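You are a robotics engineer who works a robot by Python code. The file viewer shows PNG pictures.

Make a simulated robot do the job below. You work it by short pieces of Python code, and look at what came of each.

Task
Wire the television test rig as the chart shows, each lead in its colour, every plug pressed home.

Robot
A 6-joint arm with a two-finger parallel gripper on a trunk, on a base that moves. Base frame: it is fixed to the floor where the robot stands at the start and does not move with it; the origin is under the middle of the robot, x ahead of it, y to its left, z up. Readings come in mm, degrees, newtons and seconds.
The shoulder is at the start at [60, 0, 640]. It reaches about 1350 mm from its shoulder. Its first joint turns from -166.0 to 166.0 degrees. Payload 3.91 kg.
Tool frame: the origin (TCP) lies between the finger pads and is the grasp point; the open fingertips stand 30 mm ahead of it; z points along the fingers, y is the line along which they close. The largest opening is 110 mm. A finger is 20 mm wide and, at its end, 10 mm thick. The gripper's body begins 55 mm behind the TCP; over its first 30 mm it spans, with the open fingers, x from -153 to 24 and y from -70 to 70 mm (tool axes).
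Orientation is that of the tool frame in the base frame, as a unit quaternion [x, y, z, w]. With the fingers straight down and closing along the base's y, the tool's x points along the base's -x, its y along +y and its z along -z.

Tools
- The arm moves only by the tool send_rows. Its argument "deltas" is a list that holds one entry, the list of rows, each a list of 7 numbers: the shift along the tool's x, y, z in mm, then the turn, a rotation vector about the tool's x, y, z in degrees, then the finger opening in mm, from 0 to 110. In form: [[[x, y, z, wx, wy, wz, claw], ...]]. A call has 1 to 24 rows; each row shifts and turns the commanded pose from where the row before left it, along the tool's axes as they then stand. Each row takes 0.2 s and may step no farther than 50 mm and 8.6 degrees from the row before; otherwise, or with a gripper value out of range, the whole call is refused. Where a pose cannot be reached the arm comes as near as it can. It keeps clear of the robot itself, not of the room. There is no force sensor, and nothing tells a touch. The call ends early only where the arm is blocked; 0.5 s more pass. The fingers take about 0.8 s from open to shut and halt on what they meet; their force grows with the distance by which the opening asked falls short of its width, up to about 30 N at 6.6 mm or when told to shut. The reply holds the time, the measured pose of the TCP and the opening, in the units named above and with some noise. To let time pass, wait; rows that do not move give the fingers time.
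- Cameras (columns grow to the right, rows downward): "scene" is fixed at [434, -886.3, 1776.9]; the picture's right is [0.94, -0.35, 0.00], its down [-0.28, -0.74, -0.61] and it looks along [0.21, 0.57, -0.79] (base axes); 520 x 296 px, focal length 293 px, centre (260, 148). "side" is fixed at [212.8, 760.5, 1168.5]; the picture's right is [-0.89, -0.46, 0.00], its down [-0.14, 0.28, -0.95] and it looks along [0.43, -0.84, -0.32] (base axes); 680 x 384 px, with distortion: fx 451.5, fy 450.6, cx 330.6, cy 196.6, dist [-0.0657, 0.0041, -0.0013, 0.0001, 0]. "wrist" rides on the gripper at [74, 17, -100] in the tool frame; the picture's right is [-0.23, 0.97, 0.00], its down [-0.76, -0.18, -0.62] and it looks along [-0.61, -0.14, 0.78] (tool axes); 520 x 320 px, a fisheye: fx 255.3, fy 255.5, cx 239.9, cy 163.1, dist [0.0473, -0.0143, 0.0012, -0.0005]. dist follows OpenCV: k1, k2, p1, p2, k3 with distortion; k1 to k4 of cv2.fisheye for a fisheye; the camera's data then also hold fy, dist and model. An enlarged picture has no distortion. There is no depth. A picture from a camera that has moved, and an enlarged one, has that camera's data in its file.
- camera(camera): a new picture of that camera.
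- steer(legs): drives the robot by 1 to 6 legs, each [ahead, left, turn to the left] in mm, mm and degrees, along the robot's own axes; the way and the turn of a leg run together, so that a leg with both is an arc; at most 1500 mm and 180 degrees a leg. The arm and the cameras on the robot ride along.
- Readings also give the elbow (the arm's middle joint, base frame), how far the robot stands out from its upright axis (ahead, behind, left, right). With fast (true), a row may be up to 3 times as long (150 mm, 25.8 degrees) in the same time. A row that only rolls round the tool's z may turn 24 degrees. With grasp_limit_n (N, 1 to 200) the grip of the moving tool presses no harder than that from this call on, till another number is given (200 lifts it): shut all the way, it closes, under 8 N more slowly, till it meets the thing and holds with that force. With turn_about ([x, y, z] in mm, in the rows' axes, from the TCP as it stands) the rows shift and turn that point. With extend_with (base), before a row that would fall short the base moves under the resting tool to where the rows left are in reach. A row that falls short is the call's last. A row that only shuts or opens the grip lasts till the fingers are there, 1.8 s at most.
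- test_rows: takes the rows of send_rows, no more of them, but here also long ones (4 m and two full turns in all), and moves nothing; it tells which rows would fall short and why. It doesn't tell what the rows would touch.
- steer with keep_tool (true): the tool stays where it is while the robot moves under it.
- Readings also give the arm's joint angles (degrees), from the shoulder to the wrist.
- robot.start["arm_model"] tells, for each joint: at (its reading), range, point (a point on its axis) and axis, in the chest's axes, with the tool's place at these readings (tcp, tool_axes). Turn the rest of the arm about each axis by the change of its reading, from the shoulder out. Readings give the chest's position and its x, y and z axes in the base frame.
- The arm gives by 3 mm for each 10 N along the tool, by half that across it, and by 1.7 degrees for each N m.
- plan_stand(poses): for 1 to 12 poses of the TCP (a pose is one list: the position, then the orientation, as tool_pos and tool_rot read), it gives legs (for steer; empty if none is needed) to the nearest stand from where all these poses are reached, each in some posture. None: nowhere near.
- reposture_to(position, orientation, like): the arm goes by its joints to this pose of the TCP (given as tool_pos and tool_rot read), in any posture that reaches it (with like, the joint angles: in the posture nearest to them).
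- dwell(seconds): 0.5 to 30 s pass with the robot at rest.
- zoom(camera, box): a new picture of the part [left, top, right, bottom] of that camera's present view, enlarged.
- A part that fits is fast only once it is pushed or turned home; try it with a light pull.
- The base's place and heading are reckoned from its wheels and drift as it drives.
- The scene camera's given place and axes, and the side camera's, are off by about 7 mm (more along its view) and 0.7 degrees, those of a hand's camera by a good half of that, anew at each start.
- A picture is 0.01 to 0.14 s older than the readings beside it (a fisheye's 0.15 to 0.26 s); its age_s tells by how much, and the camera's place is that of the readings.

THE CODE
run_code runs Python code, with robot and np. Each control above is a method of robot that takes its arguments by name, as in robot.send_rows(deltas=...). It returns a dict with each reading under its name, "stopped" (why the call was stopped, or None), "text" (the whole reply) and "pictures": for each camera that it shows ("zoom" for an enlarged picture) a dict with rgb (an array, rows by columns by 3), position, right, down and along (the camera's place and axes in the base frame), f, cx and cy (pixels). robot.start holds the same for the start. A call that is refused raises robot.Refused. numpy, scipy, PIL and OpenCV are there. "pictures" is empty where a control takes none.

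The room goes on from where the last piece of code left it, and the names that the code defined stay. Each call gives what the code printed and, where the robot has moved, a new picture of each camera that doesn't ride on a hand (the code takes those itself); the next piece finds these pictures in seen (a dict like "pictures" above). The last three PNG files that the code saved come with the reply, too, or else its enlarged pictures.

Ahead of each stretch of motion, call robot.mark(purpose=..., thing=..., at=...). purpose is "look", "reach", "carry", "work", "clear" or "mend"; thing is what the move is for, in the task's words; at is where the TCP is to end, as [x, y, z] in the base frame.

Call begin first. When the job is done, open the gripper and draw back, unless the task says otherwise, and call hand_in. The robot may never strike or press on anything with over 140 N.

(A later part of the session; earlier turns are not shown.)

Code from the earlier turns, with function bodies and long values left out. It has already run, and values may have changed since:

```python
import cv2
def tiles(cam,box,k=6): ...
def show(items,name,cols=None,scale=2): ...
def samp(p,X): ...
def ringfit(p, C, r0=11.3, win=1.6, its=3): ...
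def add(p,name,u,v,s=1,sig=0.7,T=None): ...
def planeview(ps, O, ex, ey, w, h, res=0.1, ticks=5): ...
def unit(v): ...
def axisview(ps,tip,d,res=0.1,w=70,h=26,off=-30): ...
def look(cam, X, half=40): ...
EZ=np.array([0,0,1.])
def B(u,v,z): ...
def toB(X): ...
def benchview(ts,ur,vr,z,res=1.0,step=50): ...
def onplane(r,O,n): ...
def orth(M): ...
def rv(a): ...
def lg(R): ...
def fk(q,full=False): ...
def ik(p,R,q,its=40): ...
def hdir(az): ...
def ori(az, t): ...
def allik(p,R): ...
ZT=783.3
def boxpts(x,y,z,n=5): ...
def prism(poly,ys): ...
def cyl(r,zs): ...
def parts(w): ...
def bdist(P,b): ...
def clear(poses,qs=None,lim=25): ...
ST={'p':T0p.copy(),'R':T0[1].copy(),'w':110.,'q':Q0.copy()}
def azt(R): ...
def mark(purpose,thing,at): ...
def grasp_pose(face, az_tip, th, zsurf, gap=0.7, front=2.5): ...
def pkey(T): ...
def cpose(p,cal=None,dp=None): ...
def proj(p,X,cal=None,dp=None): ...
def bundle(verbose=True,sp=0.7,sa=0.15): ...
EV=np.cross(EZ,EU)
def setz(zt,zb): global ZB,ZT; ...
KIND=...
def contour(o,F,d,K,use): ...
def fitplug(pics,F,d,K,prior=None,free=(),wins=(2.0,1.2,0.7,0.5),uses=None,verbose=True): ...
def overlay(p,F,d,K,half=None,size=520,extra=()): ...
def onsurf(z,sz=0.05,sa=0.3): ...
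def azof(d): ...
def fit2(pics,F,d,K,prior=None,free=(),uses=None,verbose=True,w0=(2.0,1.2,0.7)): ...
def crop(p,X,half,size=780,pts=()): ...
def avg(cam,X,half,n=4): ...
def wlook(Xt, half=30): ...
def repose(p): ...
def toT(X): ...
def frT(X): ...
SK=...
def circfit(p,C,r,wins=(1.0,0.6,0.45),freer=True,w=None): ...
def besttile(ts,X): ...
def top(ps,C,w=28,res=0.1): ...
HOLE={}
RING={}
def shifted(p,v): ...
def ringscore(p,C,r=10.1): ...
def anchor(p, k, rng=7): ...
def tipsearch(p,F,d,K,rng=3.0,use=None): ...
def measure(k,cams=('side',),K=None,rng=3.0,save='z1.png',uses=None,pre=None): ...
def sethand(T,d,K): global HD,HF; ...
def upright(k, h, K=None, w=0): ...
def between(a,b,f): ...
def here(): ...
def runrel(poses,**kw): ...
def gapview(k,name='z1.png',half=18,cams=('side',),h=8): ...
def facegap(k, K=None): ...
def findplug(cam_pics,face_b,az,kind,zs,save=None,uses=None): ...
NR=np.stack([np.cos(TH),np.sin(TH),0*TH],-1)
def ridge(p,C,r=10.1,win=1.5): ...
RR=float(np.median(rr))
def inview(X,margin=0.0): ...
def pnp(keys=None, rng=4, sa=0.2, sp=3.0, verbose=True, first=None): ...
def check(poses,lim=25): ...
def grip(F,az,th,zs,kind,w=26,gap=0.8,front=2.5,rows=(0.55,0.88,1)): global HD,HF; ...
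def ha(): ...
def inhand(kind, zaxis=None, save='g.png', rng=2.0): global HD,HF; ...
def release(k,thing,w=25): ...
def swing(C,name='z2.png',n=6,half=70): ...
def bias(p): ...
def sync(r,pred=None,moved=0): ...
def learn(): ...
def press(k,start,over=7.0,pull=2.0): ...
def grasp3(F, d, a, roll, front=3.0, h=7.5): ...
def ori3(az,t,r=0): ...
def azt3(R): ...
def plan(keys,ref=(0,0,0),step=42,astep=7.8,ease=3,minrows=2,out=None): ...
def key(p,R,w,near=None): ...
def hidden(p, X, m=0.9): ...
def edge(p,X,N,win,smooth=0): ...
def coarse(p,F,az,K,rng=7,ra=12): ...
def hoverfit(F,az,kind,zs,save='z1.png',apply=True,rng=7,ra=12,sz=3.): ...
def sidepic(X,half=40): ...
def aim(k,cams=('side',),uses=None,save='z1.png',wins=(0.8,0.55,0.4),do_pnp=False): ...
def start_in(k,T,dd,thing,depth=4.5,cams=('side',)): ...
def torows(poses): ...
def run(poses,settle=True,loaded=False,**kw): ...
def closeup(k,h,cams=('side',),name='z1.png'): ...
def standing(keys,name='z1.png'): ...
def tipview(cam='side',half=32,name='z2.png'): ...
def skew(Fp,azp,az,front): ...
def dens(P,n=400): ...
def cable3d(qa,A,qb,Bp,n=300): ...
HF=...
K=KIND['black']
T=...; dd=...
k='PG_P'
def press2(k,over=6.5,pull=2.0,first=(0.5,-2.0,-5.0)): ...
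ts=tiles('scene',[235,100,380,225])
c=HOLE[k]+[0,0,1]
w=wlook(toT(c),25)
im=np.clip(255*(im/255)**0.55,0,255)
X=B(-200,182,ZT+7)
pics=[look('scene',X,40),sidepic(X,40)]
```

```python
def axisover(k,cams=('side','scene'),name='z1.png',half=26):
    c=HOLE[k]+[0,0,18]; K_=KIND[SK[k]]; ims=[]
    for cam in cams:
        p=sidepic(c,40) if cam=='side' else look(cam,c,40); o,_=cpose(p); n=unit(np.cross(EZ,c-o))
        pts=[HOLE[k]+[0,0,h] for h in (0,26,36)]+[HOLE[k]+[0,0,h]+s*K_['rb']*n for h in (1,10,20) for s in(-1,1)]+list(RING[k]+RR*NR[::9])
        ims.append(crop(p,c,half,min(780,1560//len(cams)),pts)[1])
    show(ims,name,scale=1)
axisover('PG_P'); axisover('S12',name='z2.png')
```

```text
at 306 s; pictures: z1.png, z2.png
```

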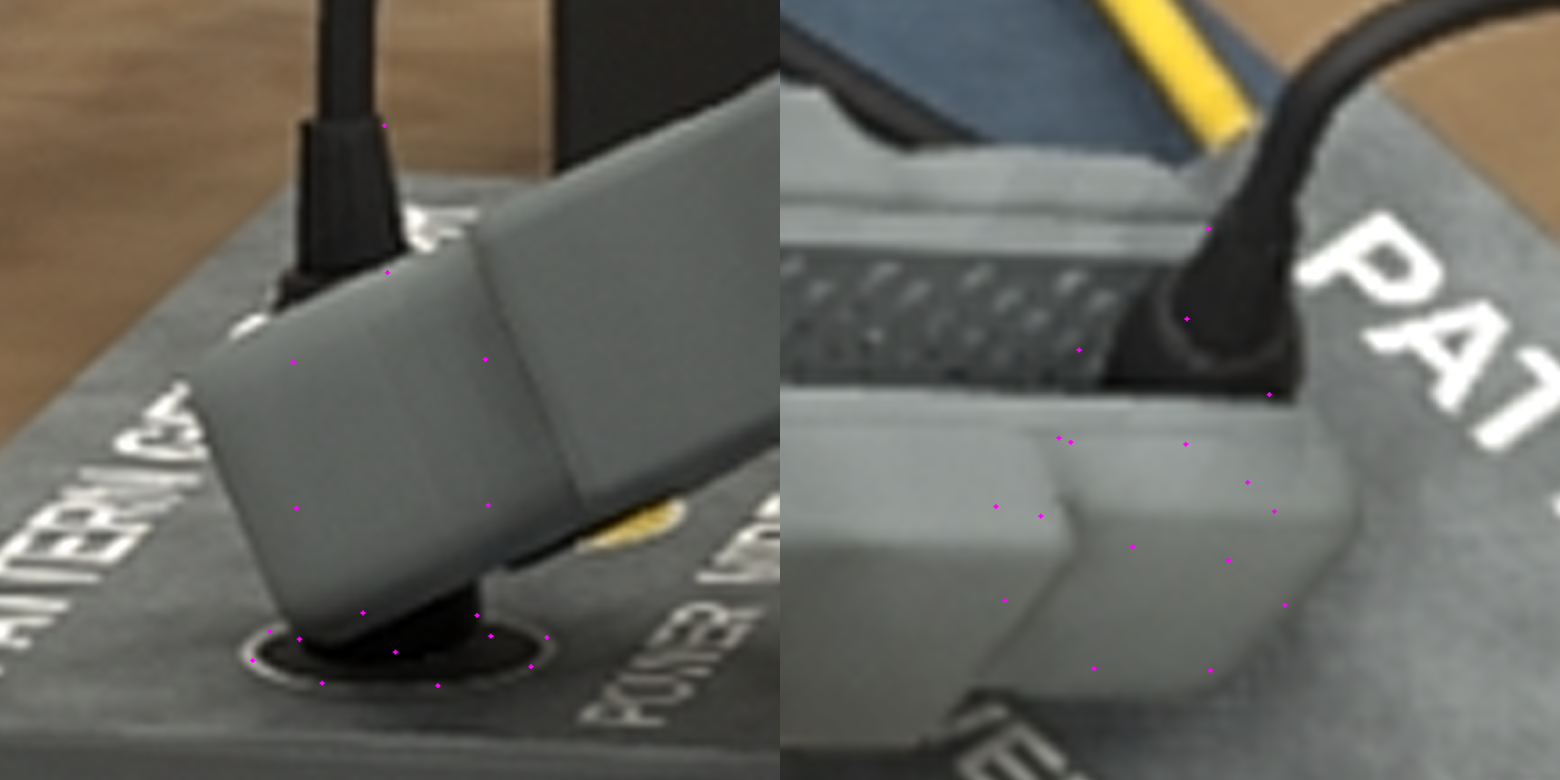

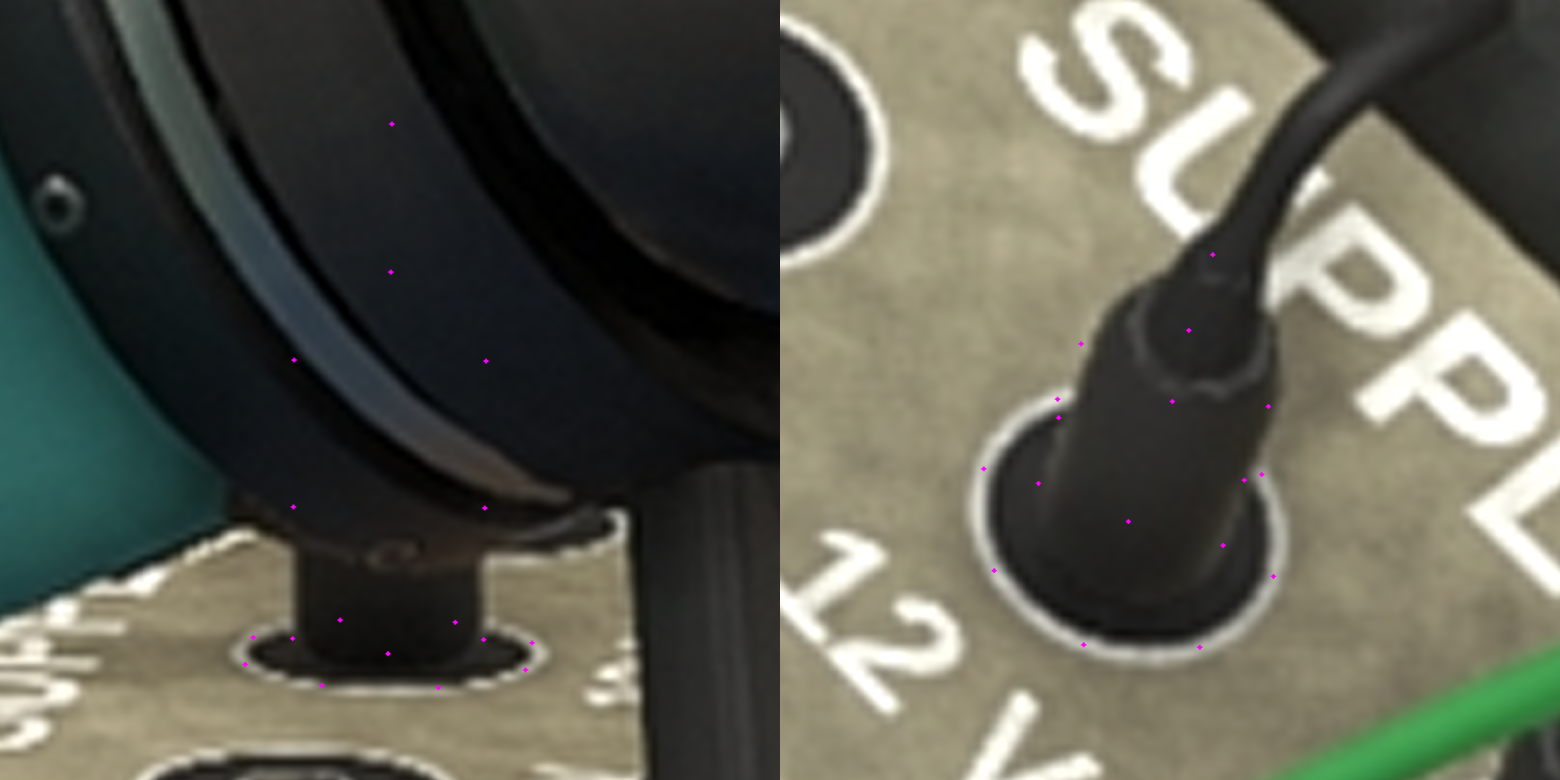

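```python
h=hdir(72); p0=ST['p'].copy(); R0=ST['R'].copy()
mark('work','black lead (pattern generator power)',p0+[0,0,-4]-1.4*h)
r=runrel([(p0+[0,0,-3]-1.4*h,R0,0),(p0+[0,0,-5.5]-1.0*h,R0,0),(p0+[0,0,-5.5]-1.0*h,R0,0),(p0+[0,0,-2.2]-1.4*h,R0,0)],settle=False)
ST['p']=ST['p']+[0,0,2.0]
k0=release('PG_P','black lead (pattern generator power)',w=22)
axisover('PG_P',cams=('side',),name='z2.png')
c=HOLE[k]+[0,0,1]; w=wlook(toT(c),25)
im=np.rot90(crop(w,c,9,780)[1],2).astype(float); im=np.clip(255*(im/255)**0.55,0,255)
show([im],'z1.png',scale=1)
```

```text
t 307.5 read-plan [-0.1   1.77  0.45] [-0.05 -0.56  0.02] width 11.0 q [  28.5   14.5  106.8   94.4   24.2 -107.5]
t 308.8 read-plan [-0.92  1.06 -0.42] [-0.01 -0.31  0.02] width 22.0 q [  28.5   14.5  106.8   93.4   24.2 -106.4]
at 309 s; pictures: scene, side, z2.png, z1.png
```

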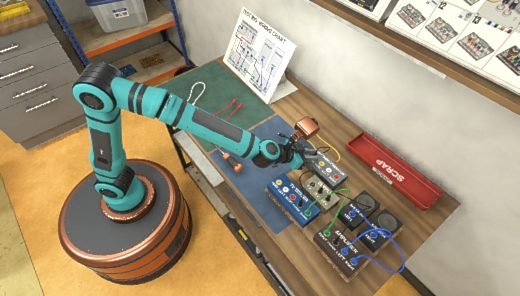

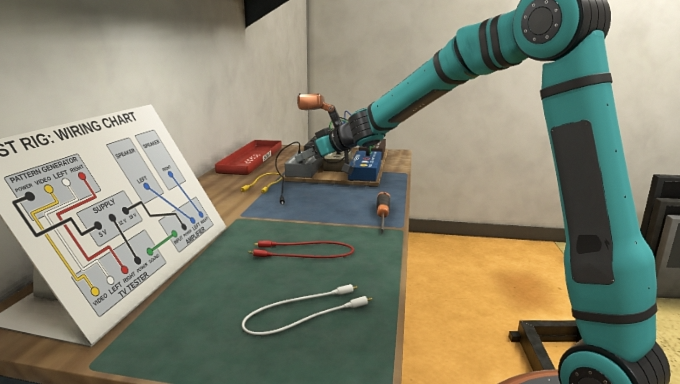

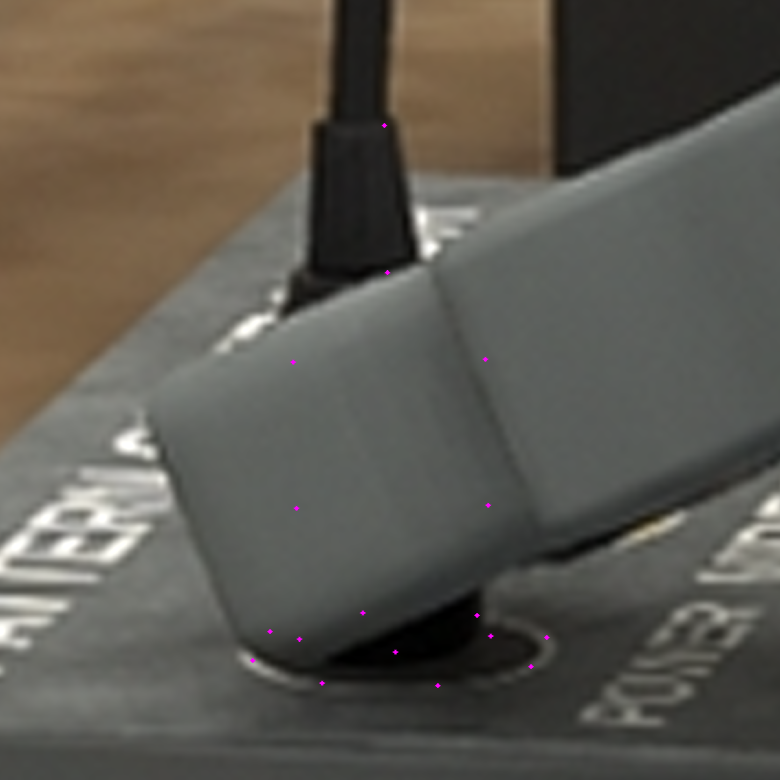

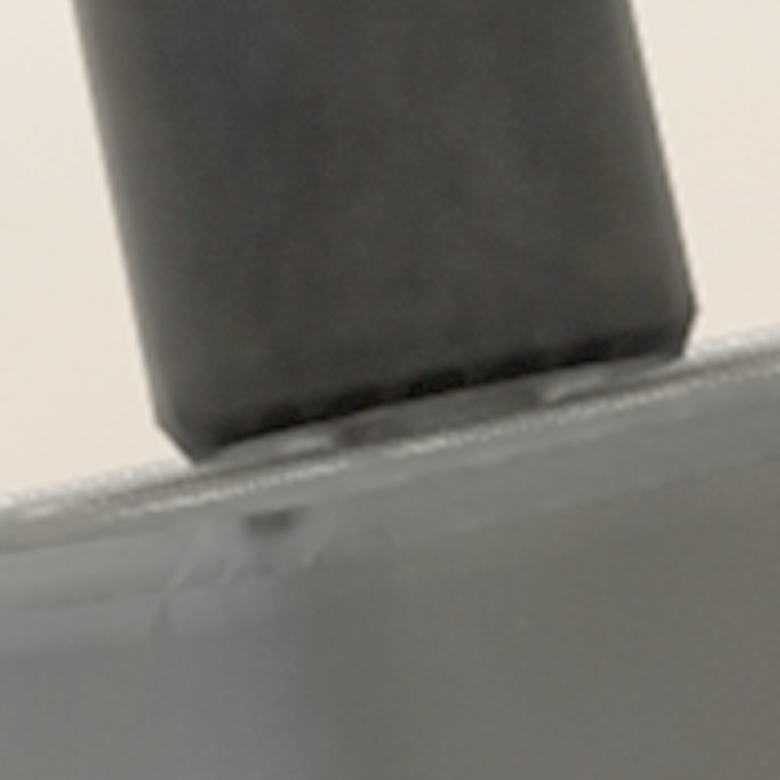

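```python
ims=[]
for kk in ['TV_P','TV_S','A_I','A_P','S19','PG_P']:
    c=HOLE[kk]+[0,0,18]; K_=KIND[SK[kk]]
    for cam in ('side','scene'):
        p=sidepic(c,40) if cam=='side' else look(cam,c,40); o,_=cpose(p); n=unit(np.cross(EZ,c-o))
        pts=[HOLE[kk]+[0,0,h] for h in (0,26,36)]+[HOLE[kk]+[0,0,h]+s*K_['rb']*n for h in (1,10,20) for s in(-1,1)]+list(RING[kk]+RR*NR[::9])
        ims.append(crop(p,c,24,520,pts)[1])
show(ims[0::2],'z1.png',cols=3,scale=1); show(ims[1::2],'z2.png',cols=3,scale=1)
```

```text
at 309 s; pictures: z1.png, z2.png
```

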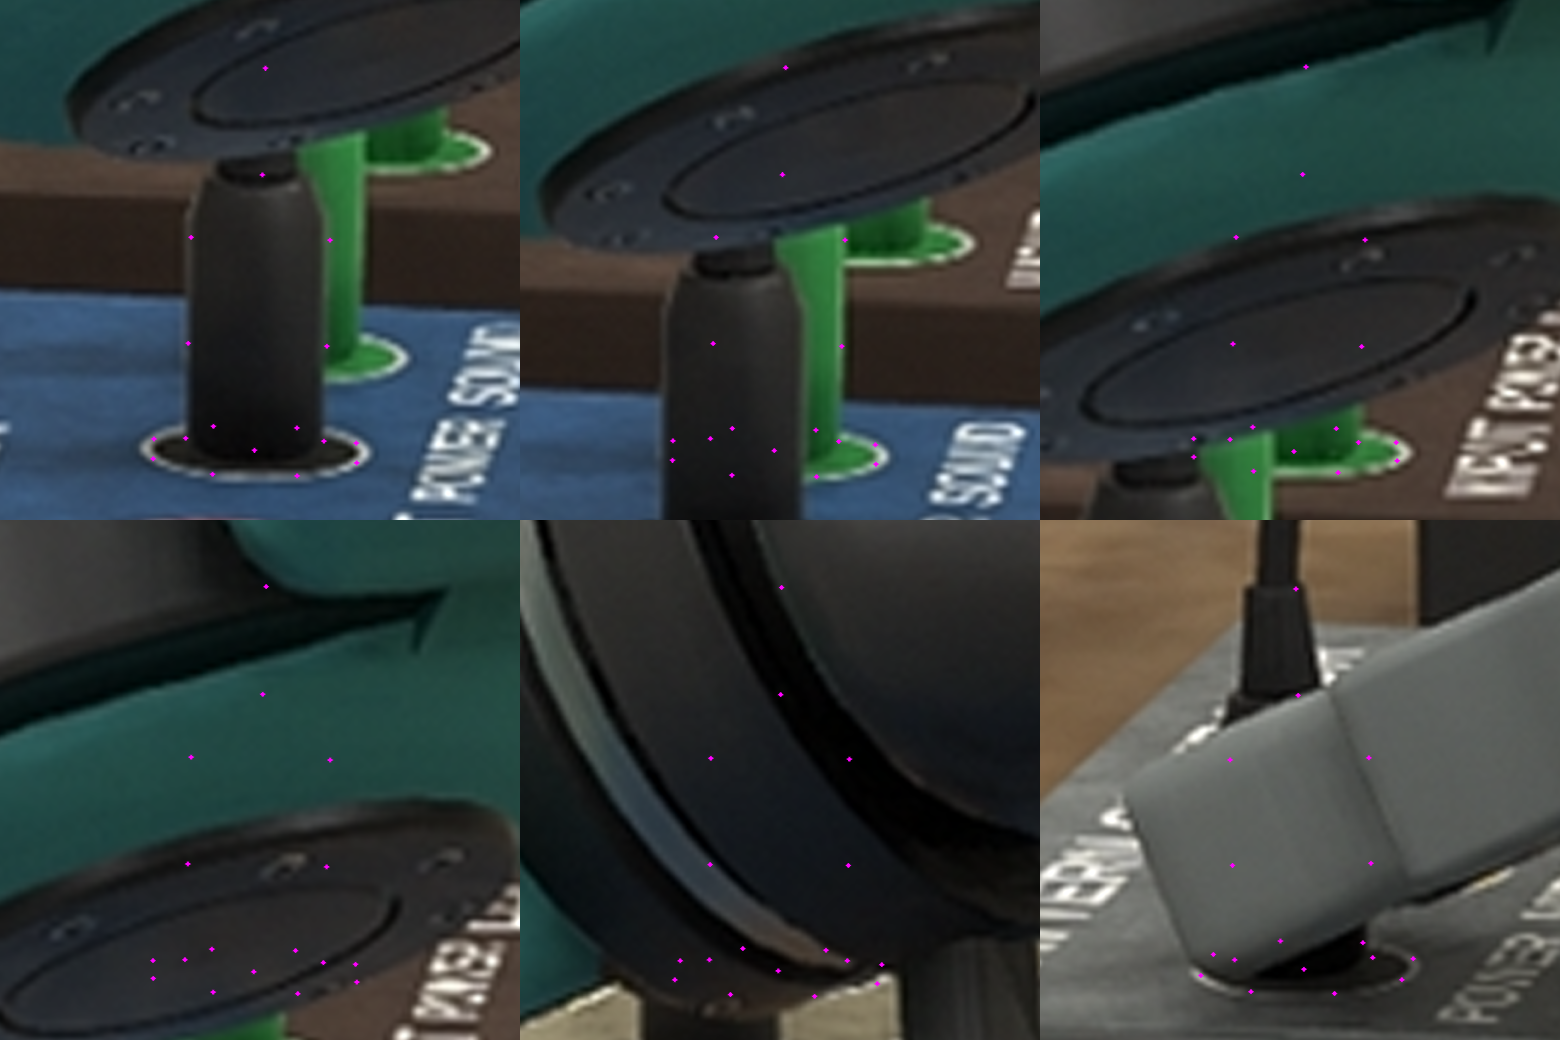

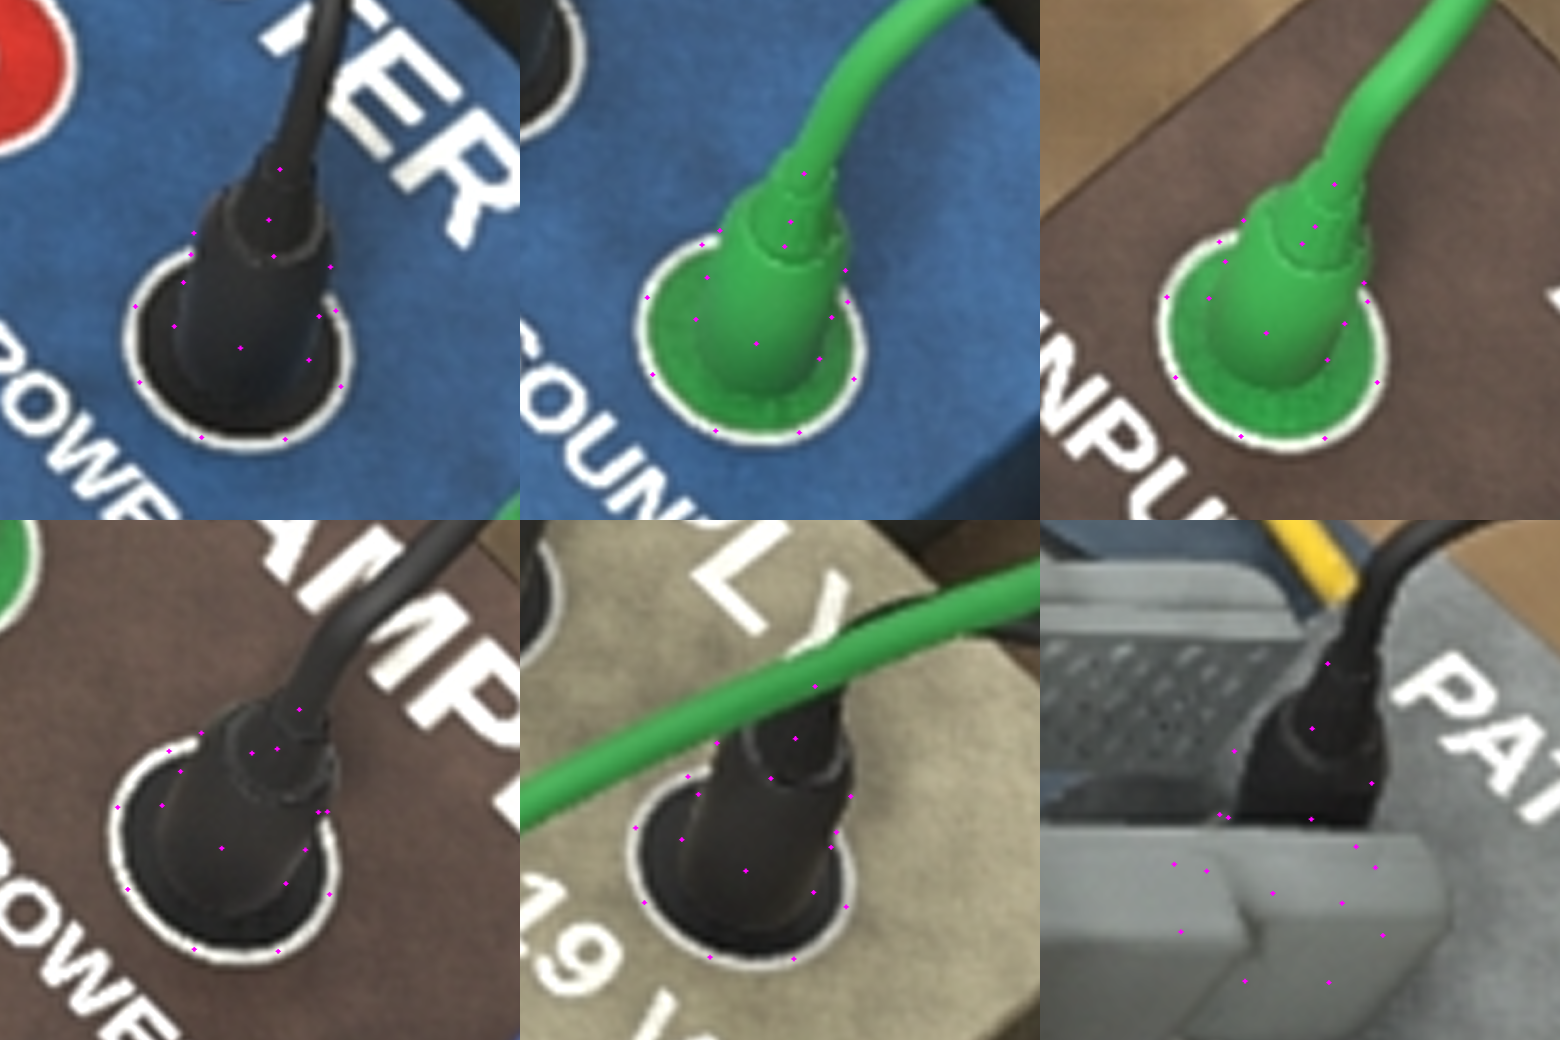

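```python
p0=ST['p'].copy(); R0=ST['R'].copy(); Fc=p0+R0@HF; az0,t0=azt(R0); R1=ori(az0,t0+3.0)
def at(dz,dh,R,w=0): return (Fc+[0,0,dz]+dh*h-R@HF,R,w)
mark('mend','black lead (pattern generator power), sits askew',at(0,-0.5,R1)[0])
poses=[(p0,R0,0),at(-1.5,-0.3,R1),at(-4.5,0.1,R1),at(-7,0.4,R1),at(-7,0.4,R1)]
if check(poses,5):
    r=runrel(poses,settle=False)
    c=HOLE[k]+[0,0,1]; w=wlook(toT(c+[0,0,-6]),25); ia=np.rot90(crop(w,c+[0,0,-6],11,700)[1],2).astype(float)
    r=runrel([at(-2.5,-0.2,R1),at(2.0,-0.5,R1)])
    axisover('PG_P',cams=('side',),name='z2.png')
    w=wlook(toT(c),25); ib=np.rot90(crop(w,c,11,700)[1],2).astype(float)
    show([np.clip(255*(im/255)**0.55,0,255) for im in (ia,ib)],'z1.png',scale=1)
```

```text
rows 5 max step 3.3 3.0 | q min [  28.   14.  107.   93.   24. -118.] max [  29.   15.  108.  104.   26. -106.] end [  29.   15.  108.  104.   26. -118.] dq [ 0.  0.  1. 10.  1. 10.] 
near: {('tips', 'PG'): (-3.9, 3), ('tips', 'plug PG_P'): (-6.4, 3)}
t 310.2 read-plan [-1.42 -0.27  5.6 ] [-0.17 -1.15  0.02] width 10.7 q [  28.7   14.6  108.4  105.8   25.6 -118.9]
t 311.6 read-plan [-0.65  1.45 -1.87] [-0.15 -0.13  0.04] width 10.7 q [  28.6   14.4  108.1  102.8   25.  -116. ]
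at 312 s; pictures: scene, side, z2.png, z1.png
```

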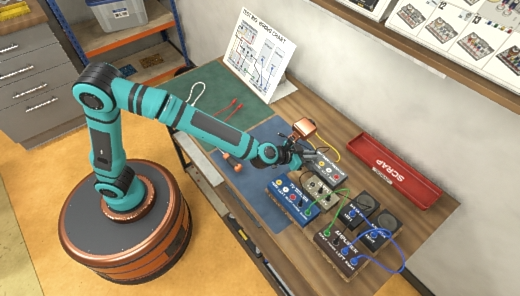

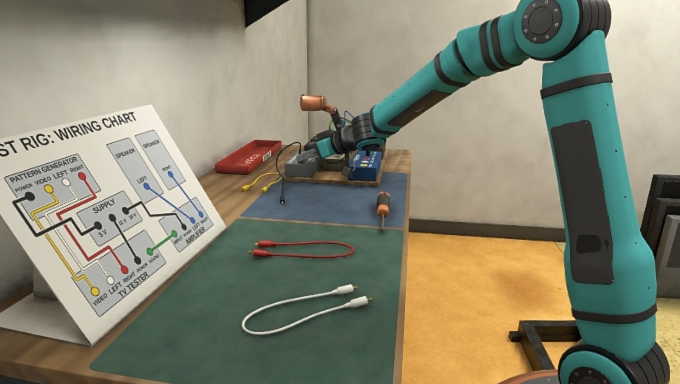

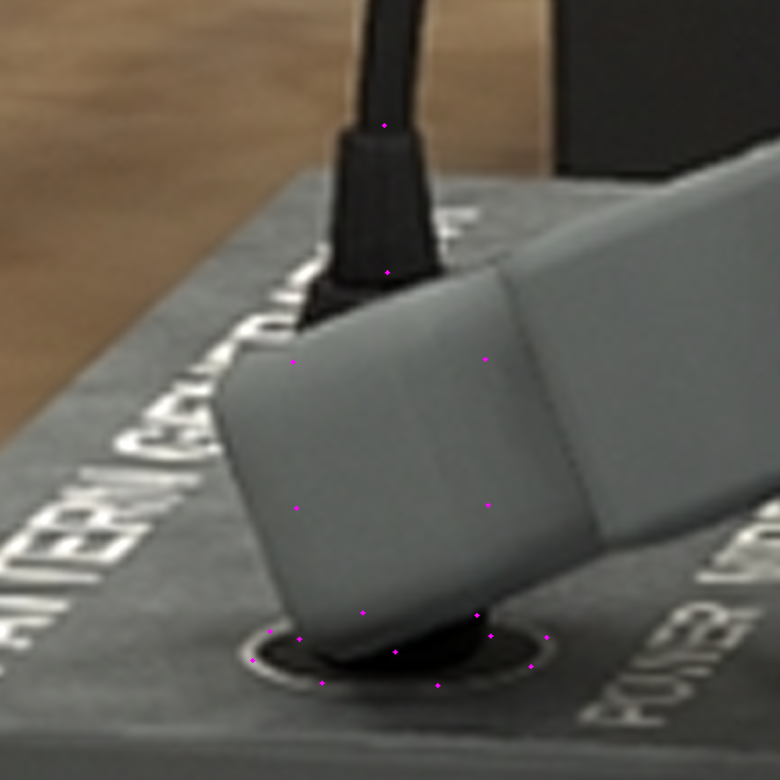

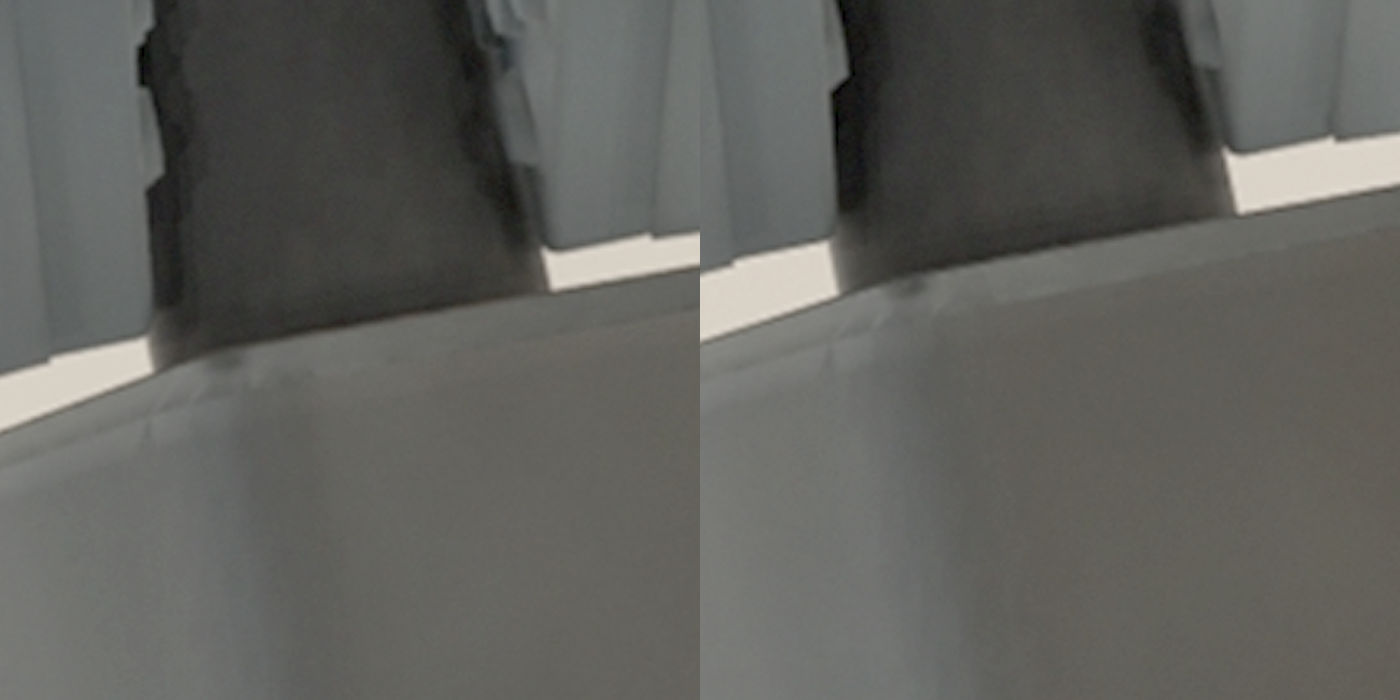

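```python
zs=ZT+0.2; Fp=B(-208.8,178.2,zs+6.39); azp=200.2; az=215.0; th=27; front=3.5
F=skew(Fp,azp,az,front)
pg,Rg=grasp_pose(F,az,th,zs,gap=0.6,front=front)
print(clear([(pg,Rg,28)],None,30))
k0=release('PG_P','black lead (pattern generator power)',w=22)
keys=[k0,(B(-70,112,935),68,48,28),(B(-165,155,930),50,10,34),(pg+[0,0,70],37,-22,36),(pg+[0,0,24],az-180,-th,36)]
poses=plan(keys,ease=3,out=4)
if check(poses):
    mark('reach','black lead, loose plug (for supply 5 V)',pg)
    r=run(poses)
    Fp,azp=hoverfit(Fp,azp,'black',zs,apply=False,sz=0.4)
    tipview()
    axisover('PG_P',name='z3.png')
```

```text
{('tips', 'table'): (0.8, 0), ('fing', 'table'): (23.9, 0), ('orange', 'PG'): (19.8, 0), ('orange', 'board'): (16.0, 0), ('orange', 'table'): (20.5, 0)}
t 312.8 read-plan [-0.99  1.08  2.27] [ 0.16 -0.15  0.3 ] width 21.8 q [  28.7   14.4  107.9  101.9   25.5 -115. ]
rows 17 max step 38.6 7.6 | q min [  13.    5.   76.   -2.   24. -113.] max [ 30.  29. 109. 100.  98.  23.] end [14. 29. 78. 11. 98. 23.] dq [ 3.  3.  4. 26.  8. 27.] 
near: {('tips', 'PG'): (11.2, 0), ('tips', 'plug PG_P'): (4.2, 0), ('fing', 'PG'): (20.7, 0), ('fing', 'plug PG_P'): (23.0, 0), ('orange', 'PG'): (19.8, 16), ('tips', 'table'): (24.8, 16)}
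t 317.4 read-plan [-0.01  1.83  3.77] [ 0.15 -0.49  0.32] width 36.4 q [14.1 28.3 78.3 10.9 97.6 22.7]
fit: n 45 median 0.38 sd [0.06 0.12 0.41 0.58 1.07] {}
plug at [-209.41  178.15  786.86] az -161.8 pitch -0.9 hand is higher than thought by 1.06
at 317 s; pictures: scene, side, z1.png, z2.png, z3.png
```

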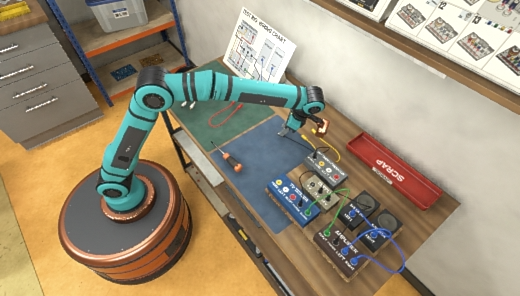

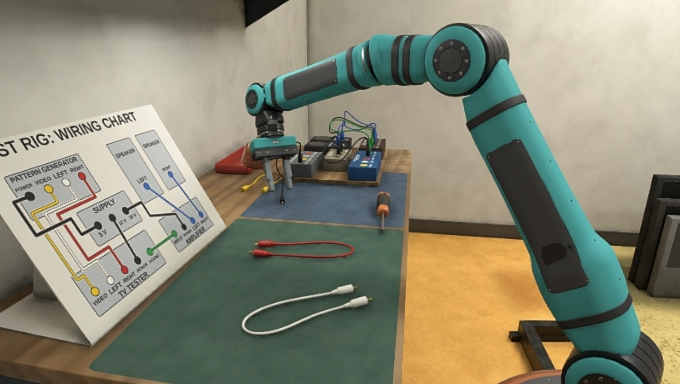

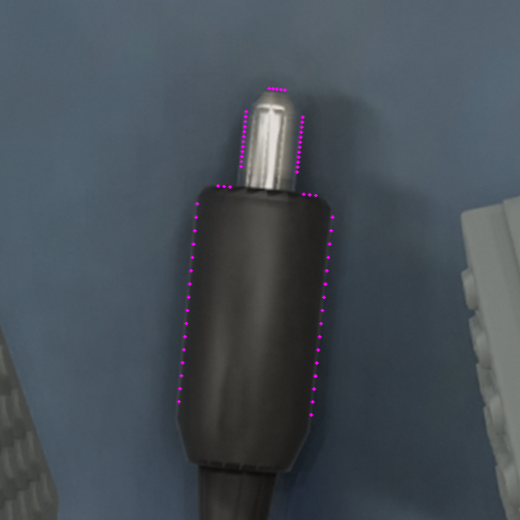

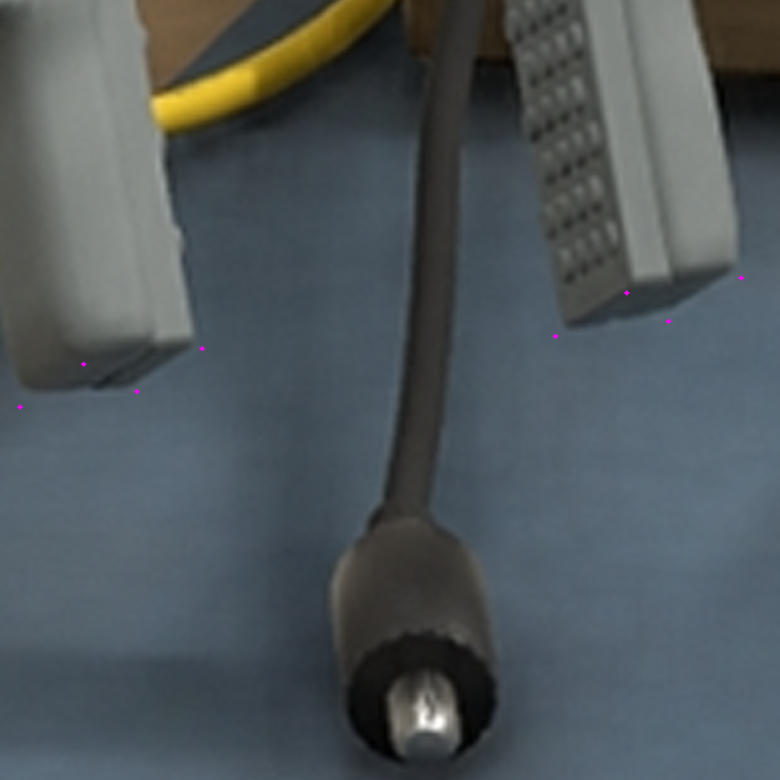

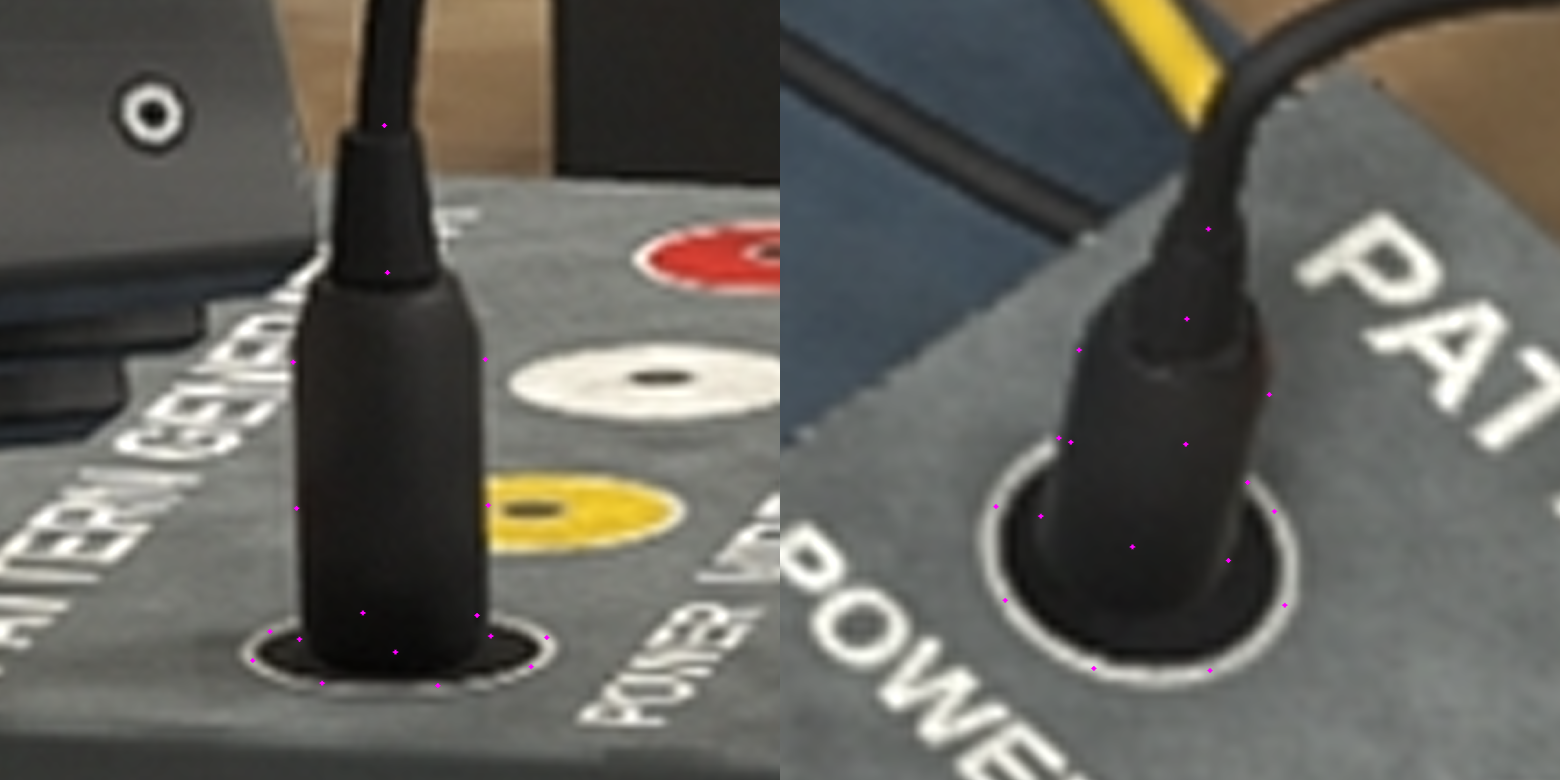

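```python
def survey(keys,cams=('side','scene'),size=390,cols=4,names=('z1.png','z2.png')):
    for cam,name in zip(cams,names):
        ims=[]
        for kk in keys:
            c=HOLE[kk]+[0,0,18]; K_=KIND[SK[kk]]
            p=sidepic(c,40) if cam=='side' else look(cam,c,40); o,_=cpose(p); n=unit(np.cross(EZ,c-o))
            pts=[HOLE[kk]+[0,0,h] for h in (0,26,36)]+[HOLE[kk]+[0,0,h]+s*K_['rb']*n for h in (1,10,20) for s in(-1,1)]+list(RING[kk]+RR*NR[::9])
            im=crop(p,c,24,size,pts)[1]; im=np.ascontiguousarray(np.clip(255*(im/255.)**0.75,0,255).astype(np.uint8)); cv2.putText(im,kk,(4,18),0,0.6,(255,255,0),2); ims.append(im)
        show(ims,name,cols=cols,scale=1)
survey(['S12','S19','TV_P','TV_S','SP_L','SP_R'],size=520,cols=3)
```

```text
at 317 s; pictures: z1.png, z2.png
```

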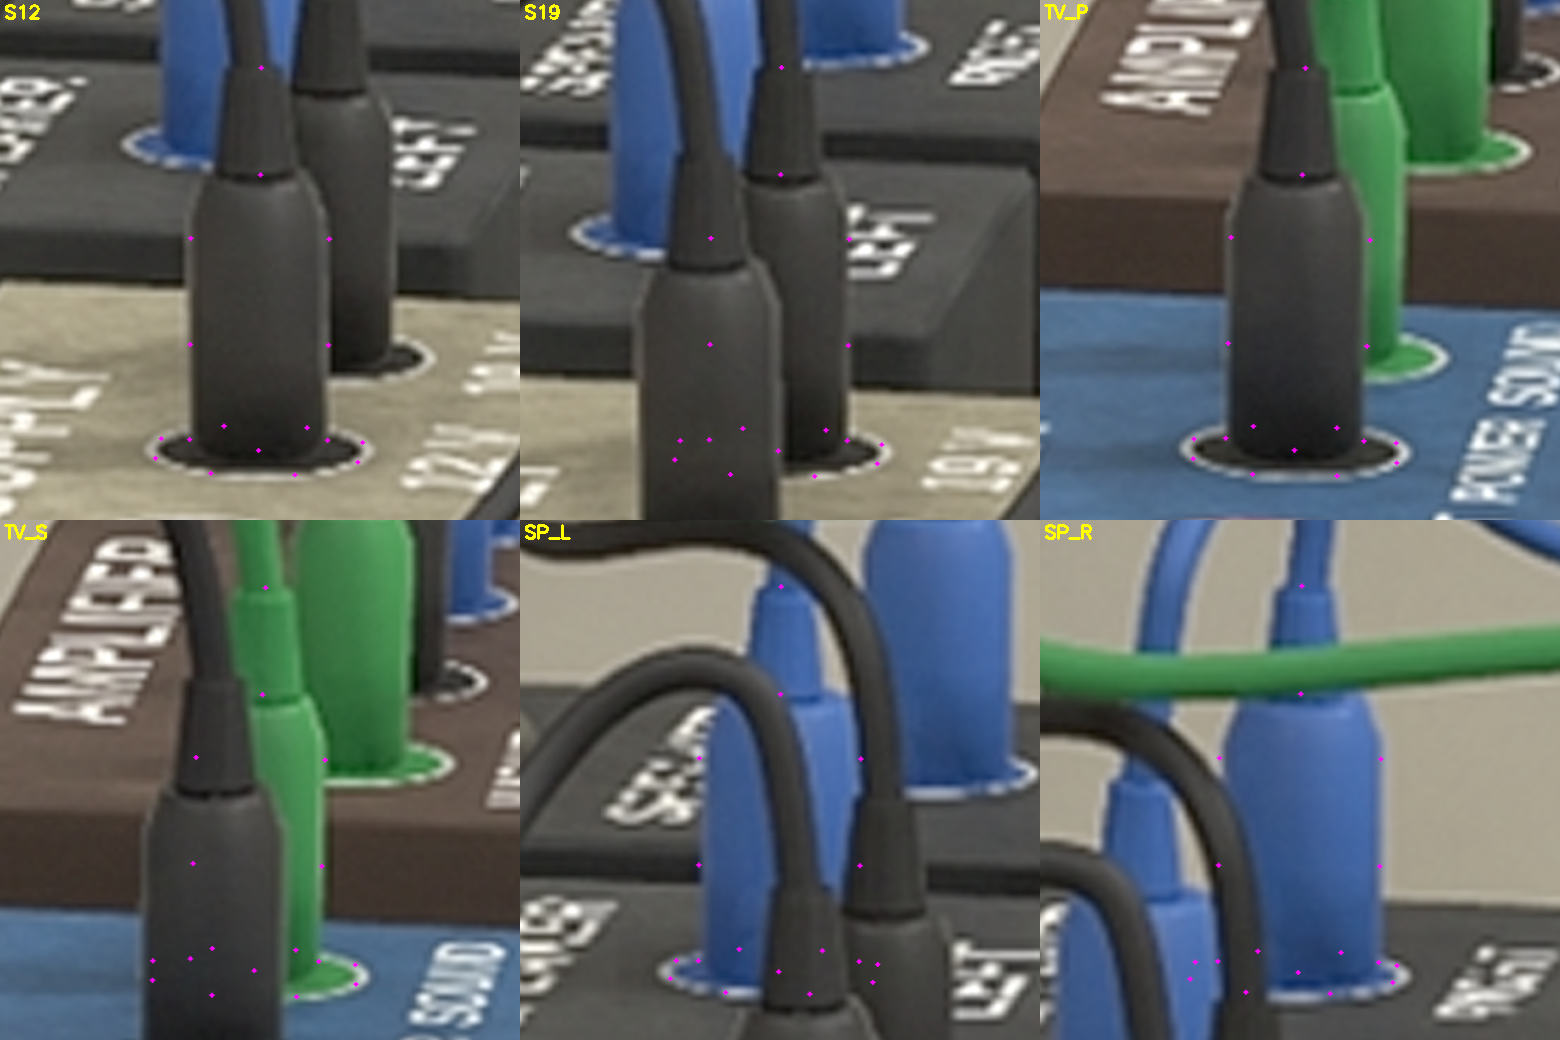

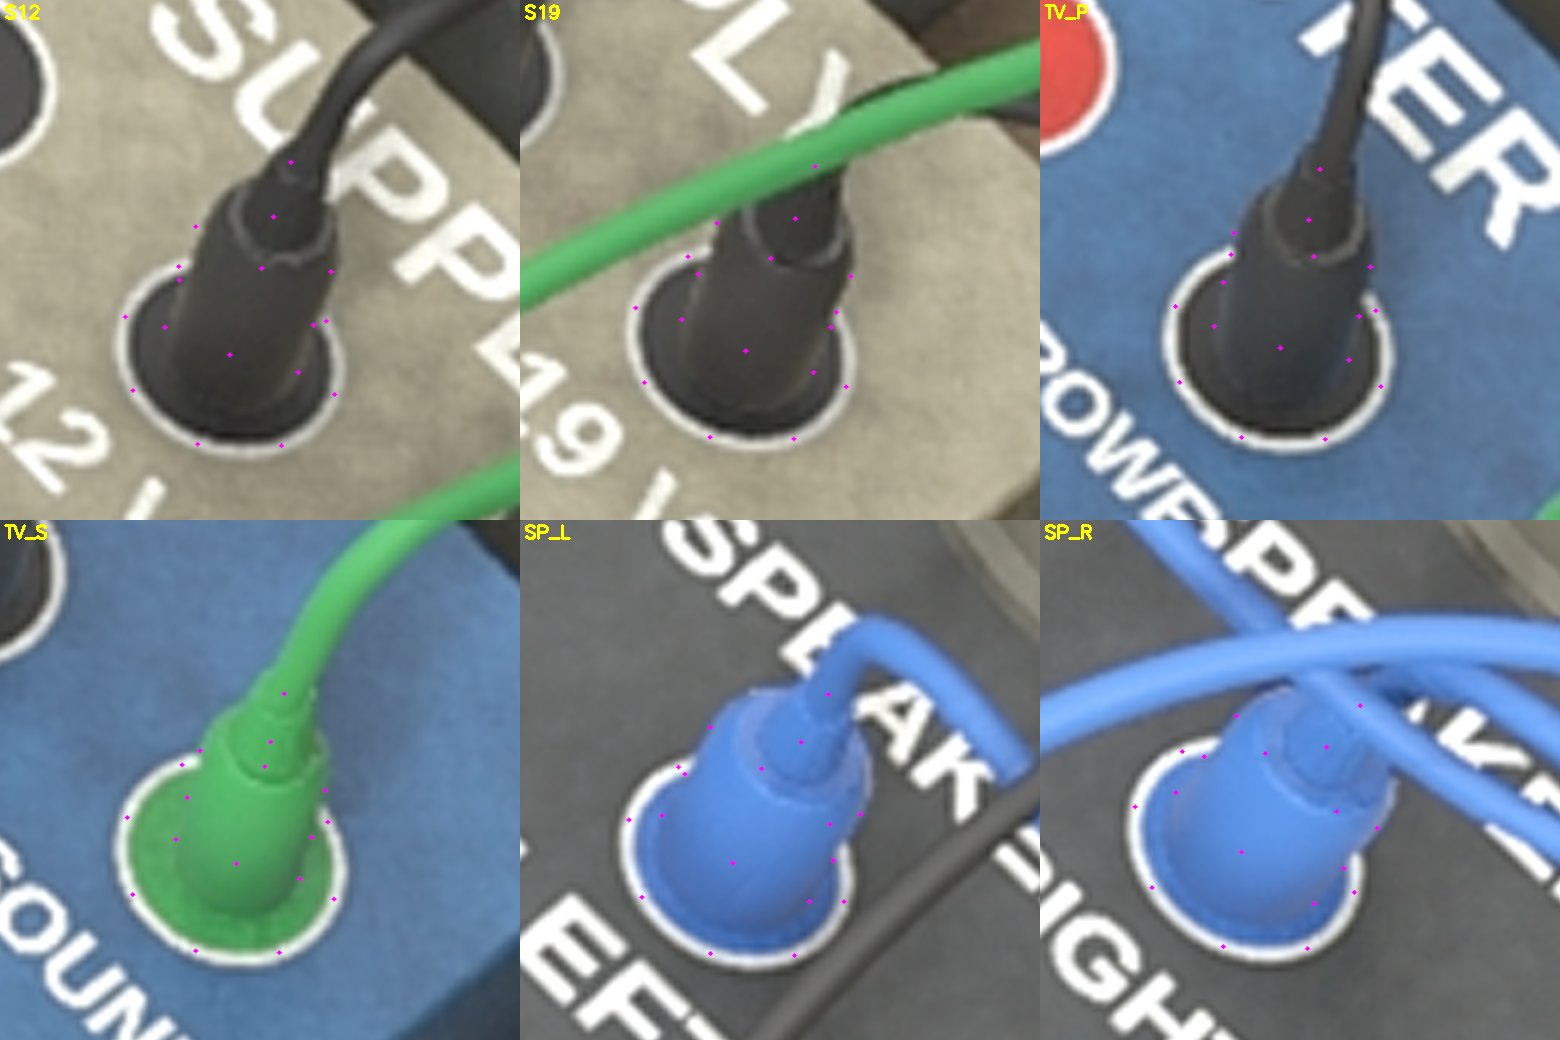

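```python
ST['p']=ST['p']+[0,0,0.9]
Fp=B(-209.3,178.3,zs+6.39); azp=199.5; F=skew(Fp,azp,az,front)
r=grip(F,az,th,zs,'black',w=28,front=front,gap=0.7)
inhand('black',zs+6.39); tipview()
```

```text
rows 4 max step 15.6 0.3 | q min [14. 29. 80. 11. 95. 22.] max [14. 29. 80. 11. 96. 23.] end [14. 29. 80. 11. 95. 22.] dq [0. 0. 1. 0. 1. 0.] 
near: {('tips', 'table'): (0.9, 2)}
t 319.4 read-plan [-0.56  0.12 -1.47] [0.18 0.3  0.03] width 10.9 q [14.1 29.  80.3 10.8 95.5 22.6]
hand [11.58  0.   34.61] 63.0
  in hand [13.   -0.   35.33] rim [1.57 1.65 1.8  1.25 1.63 1.5 ]
at 319 s; pictures: scene, side, g.png, z2.png
```

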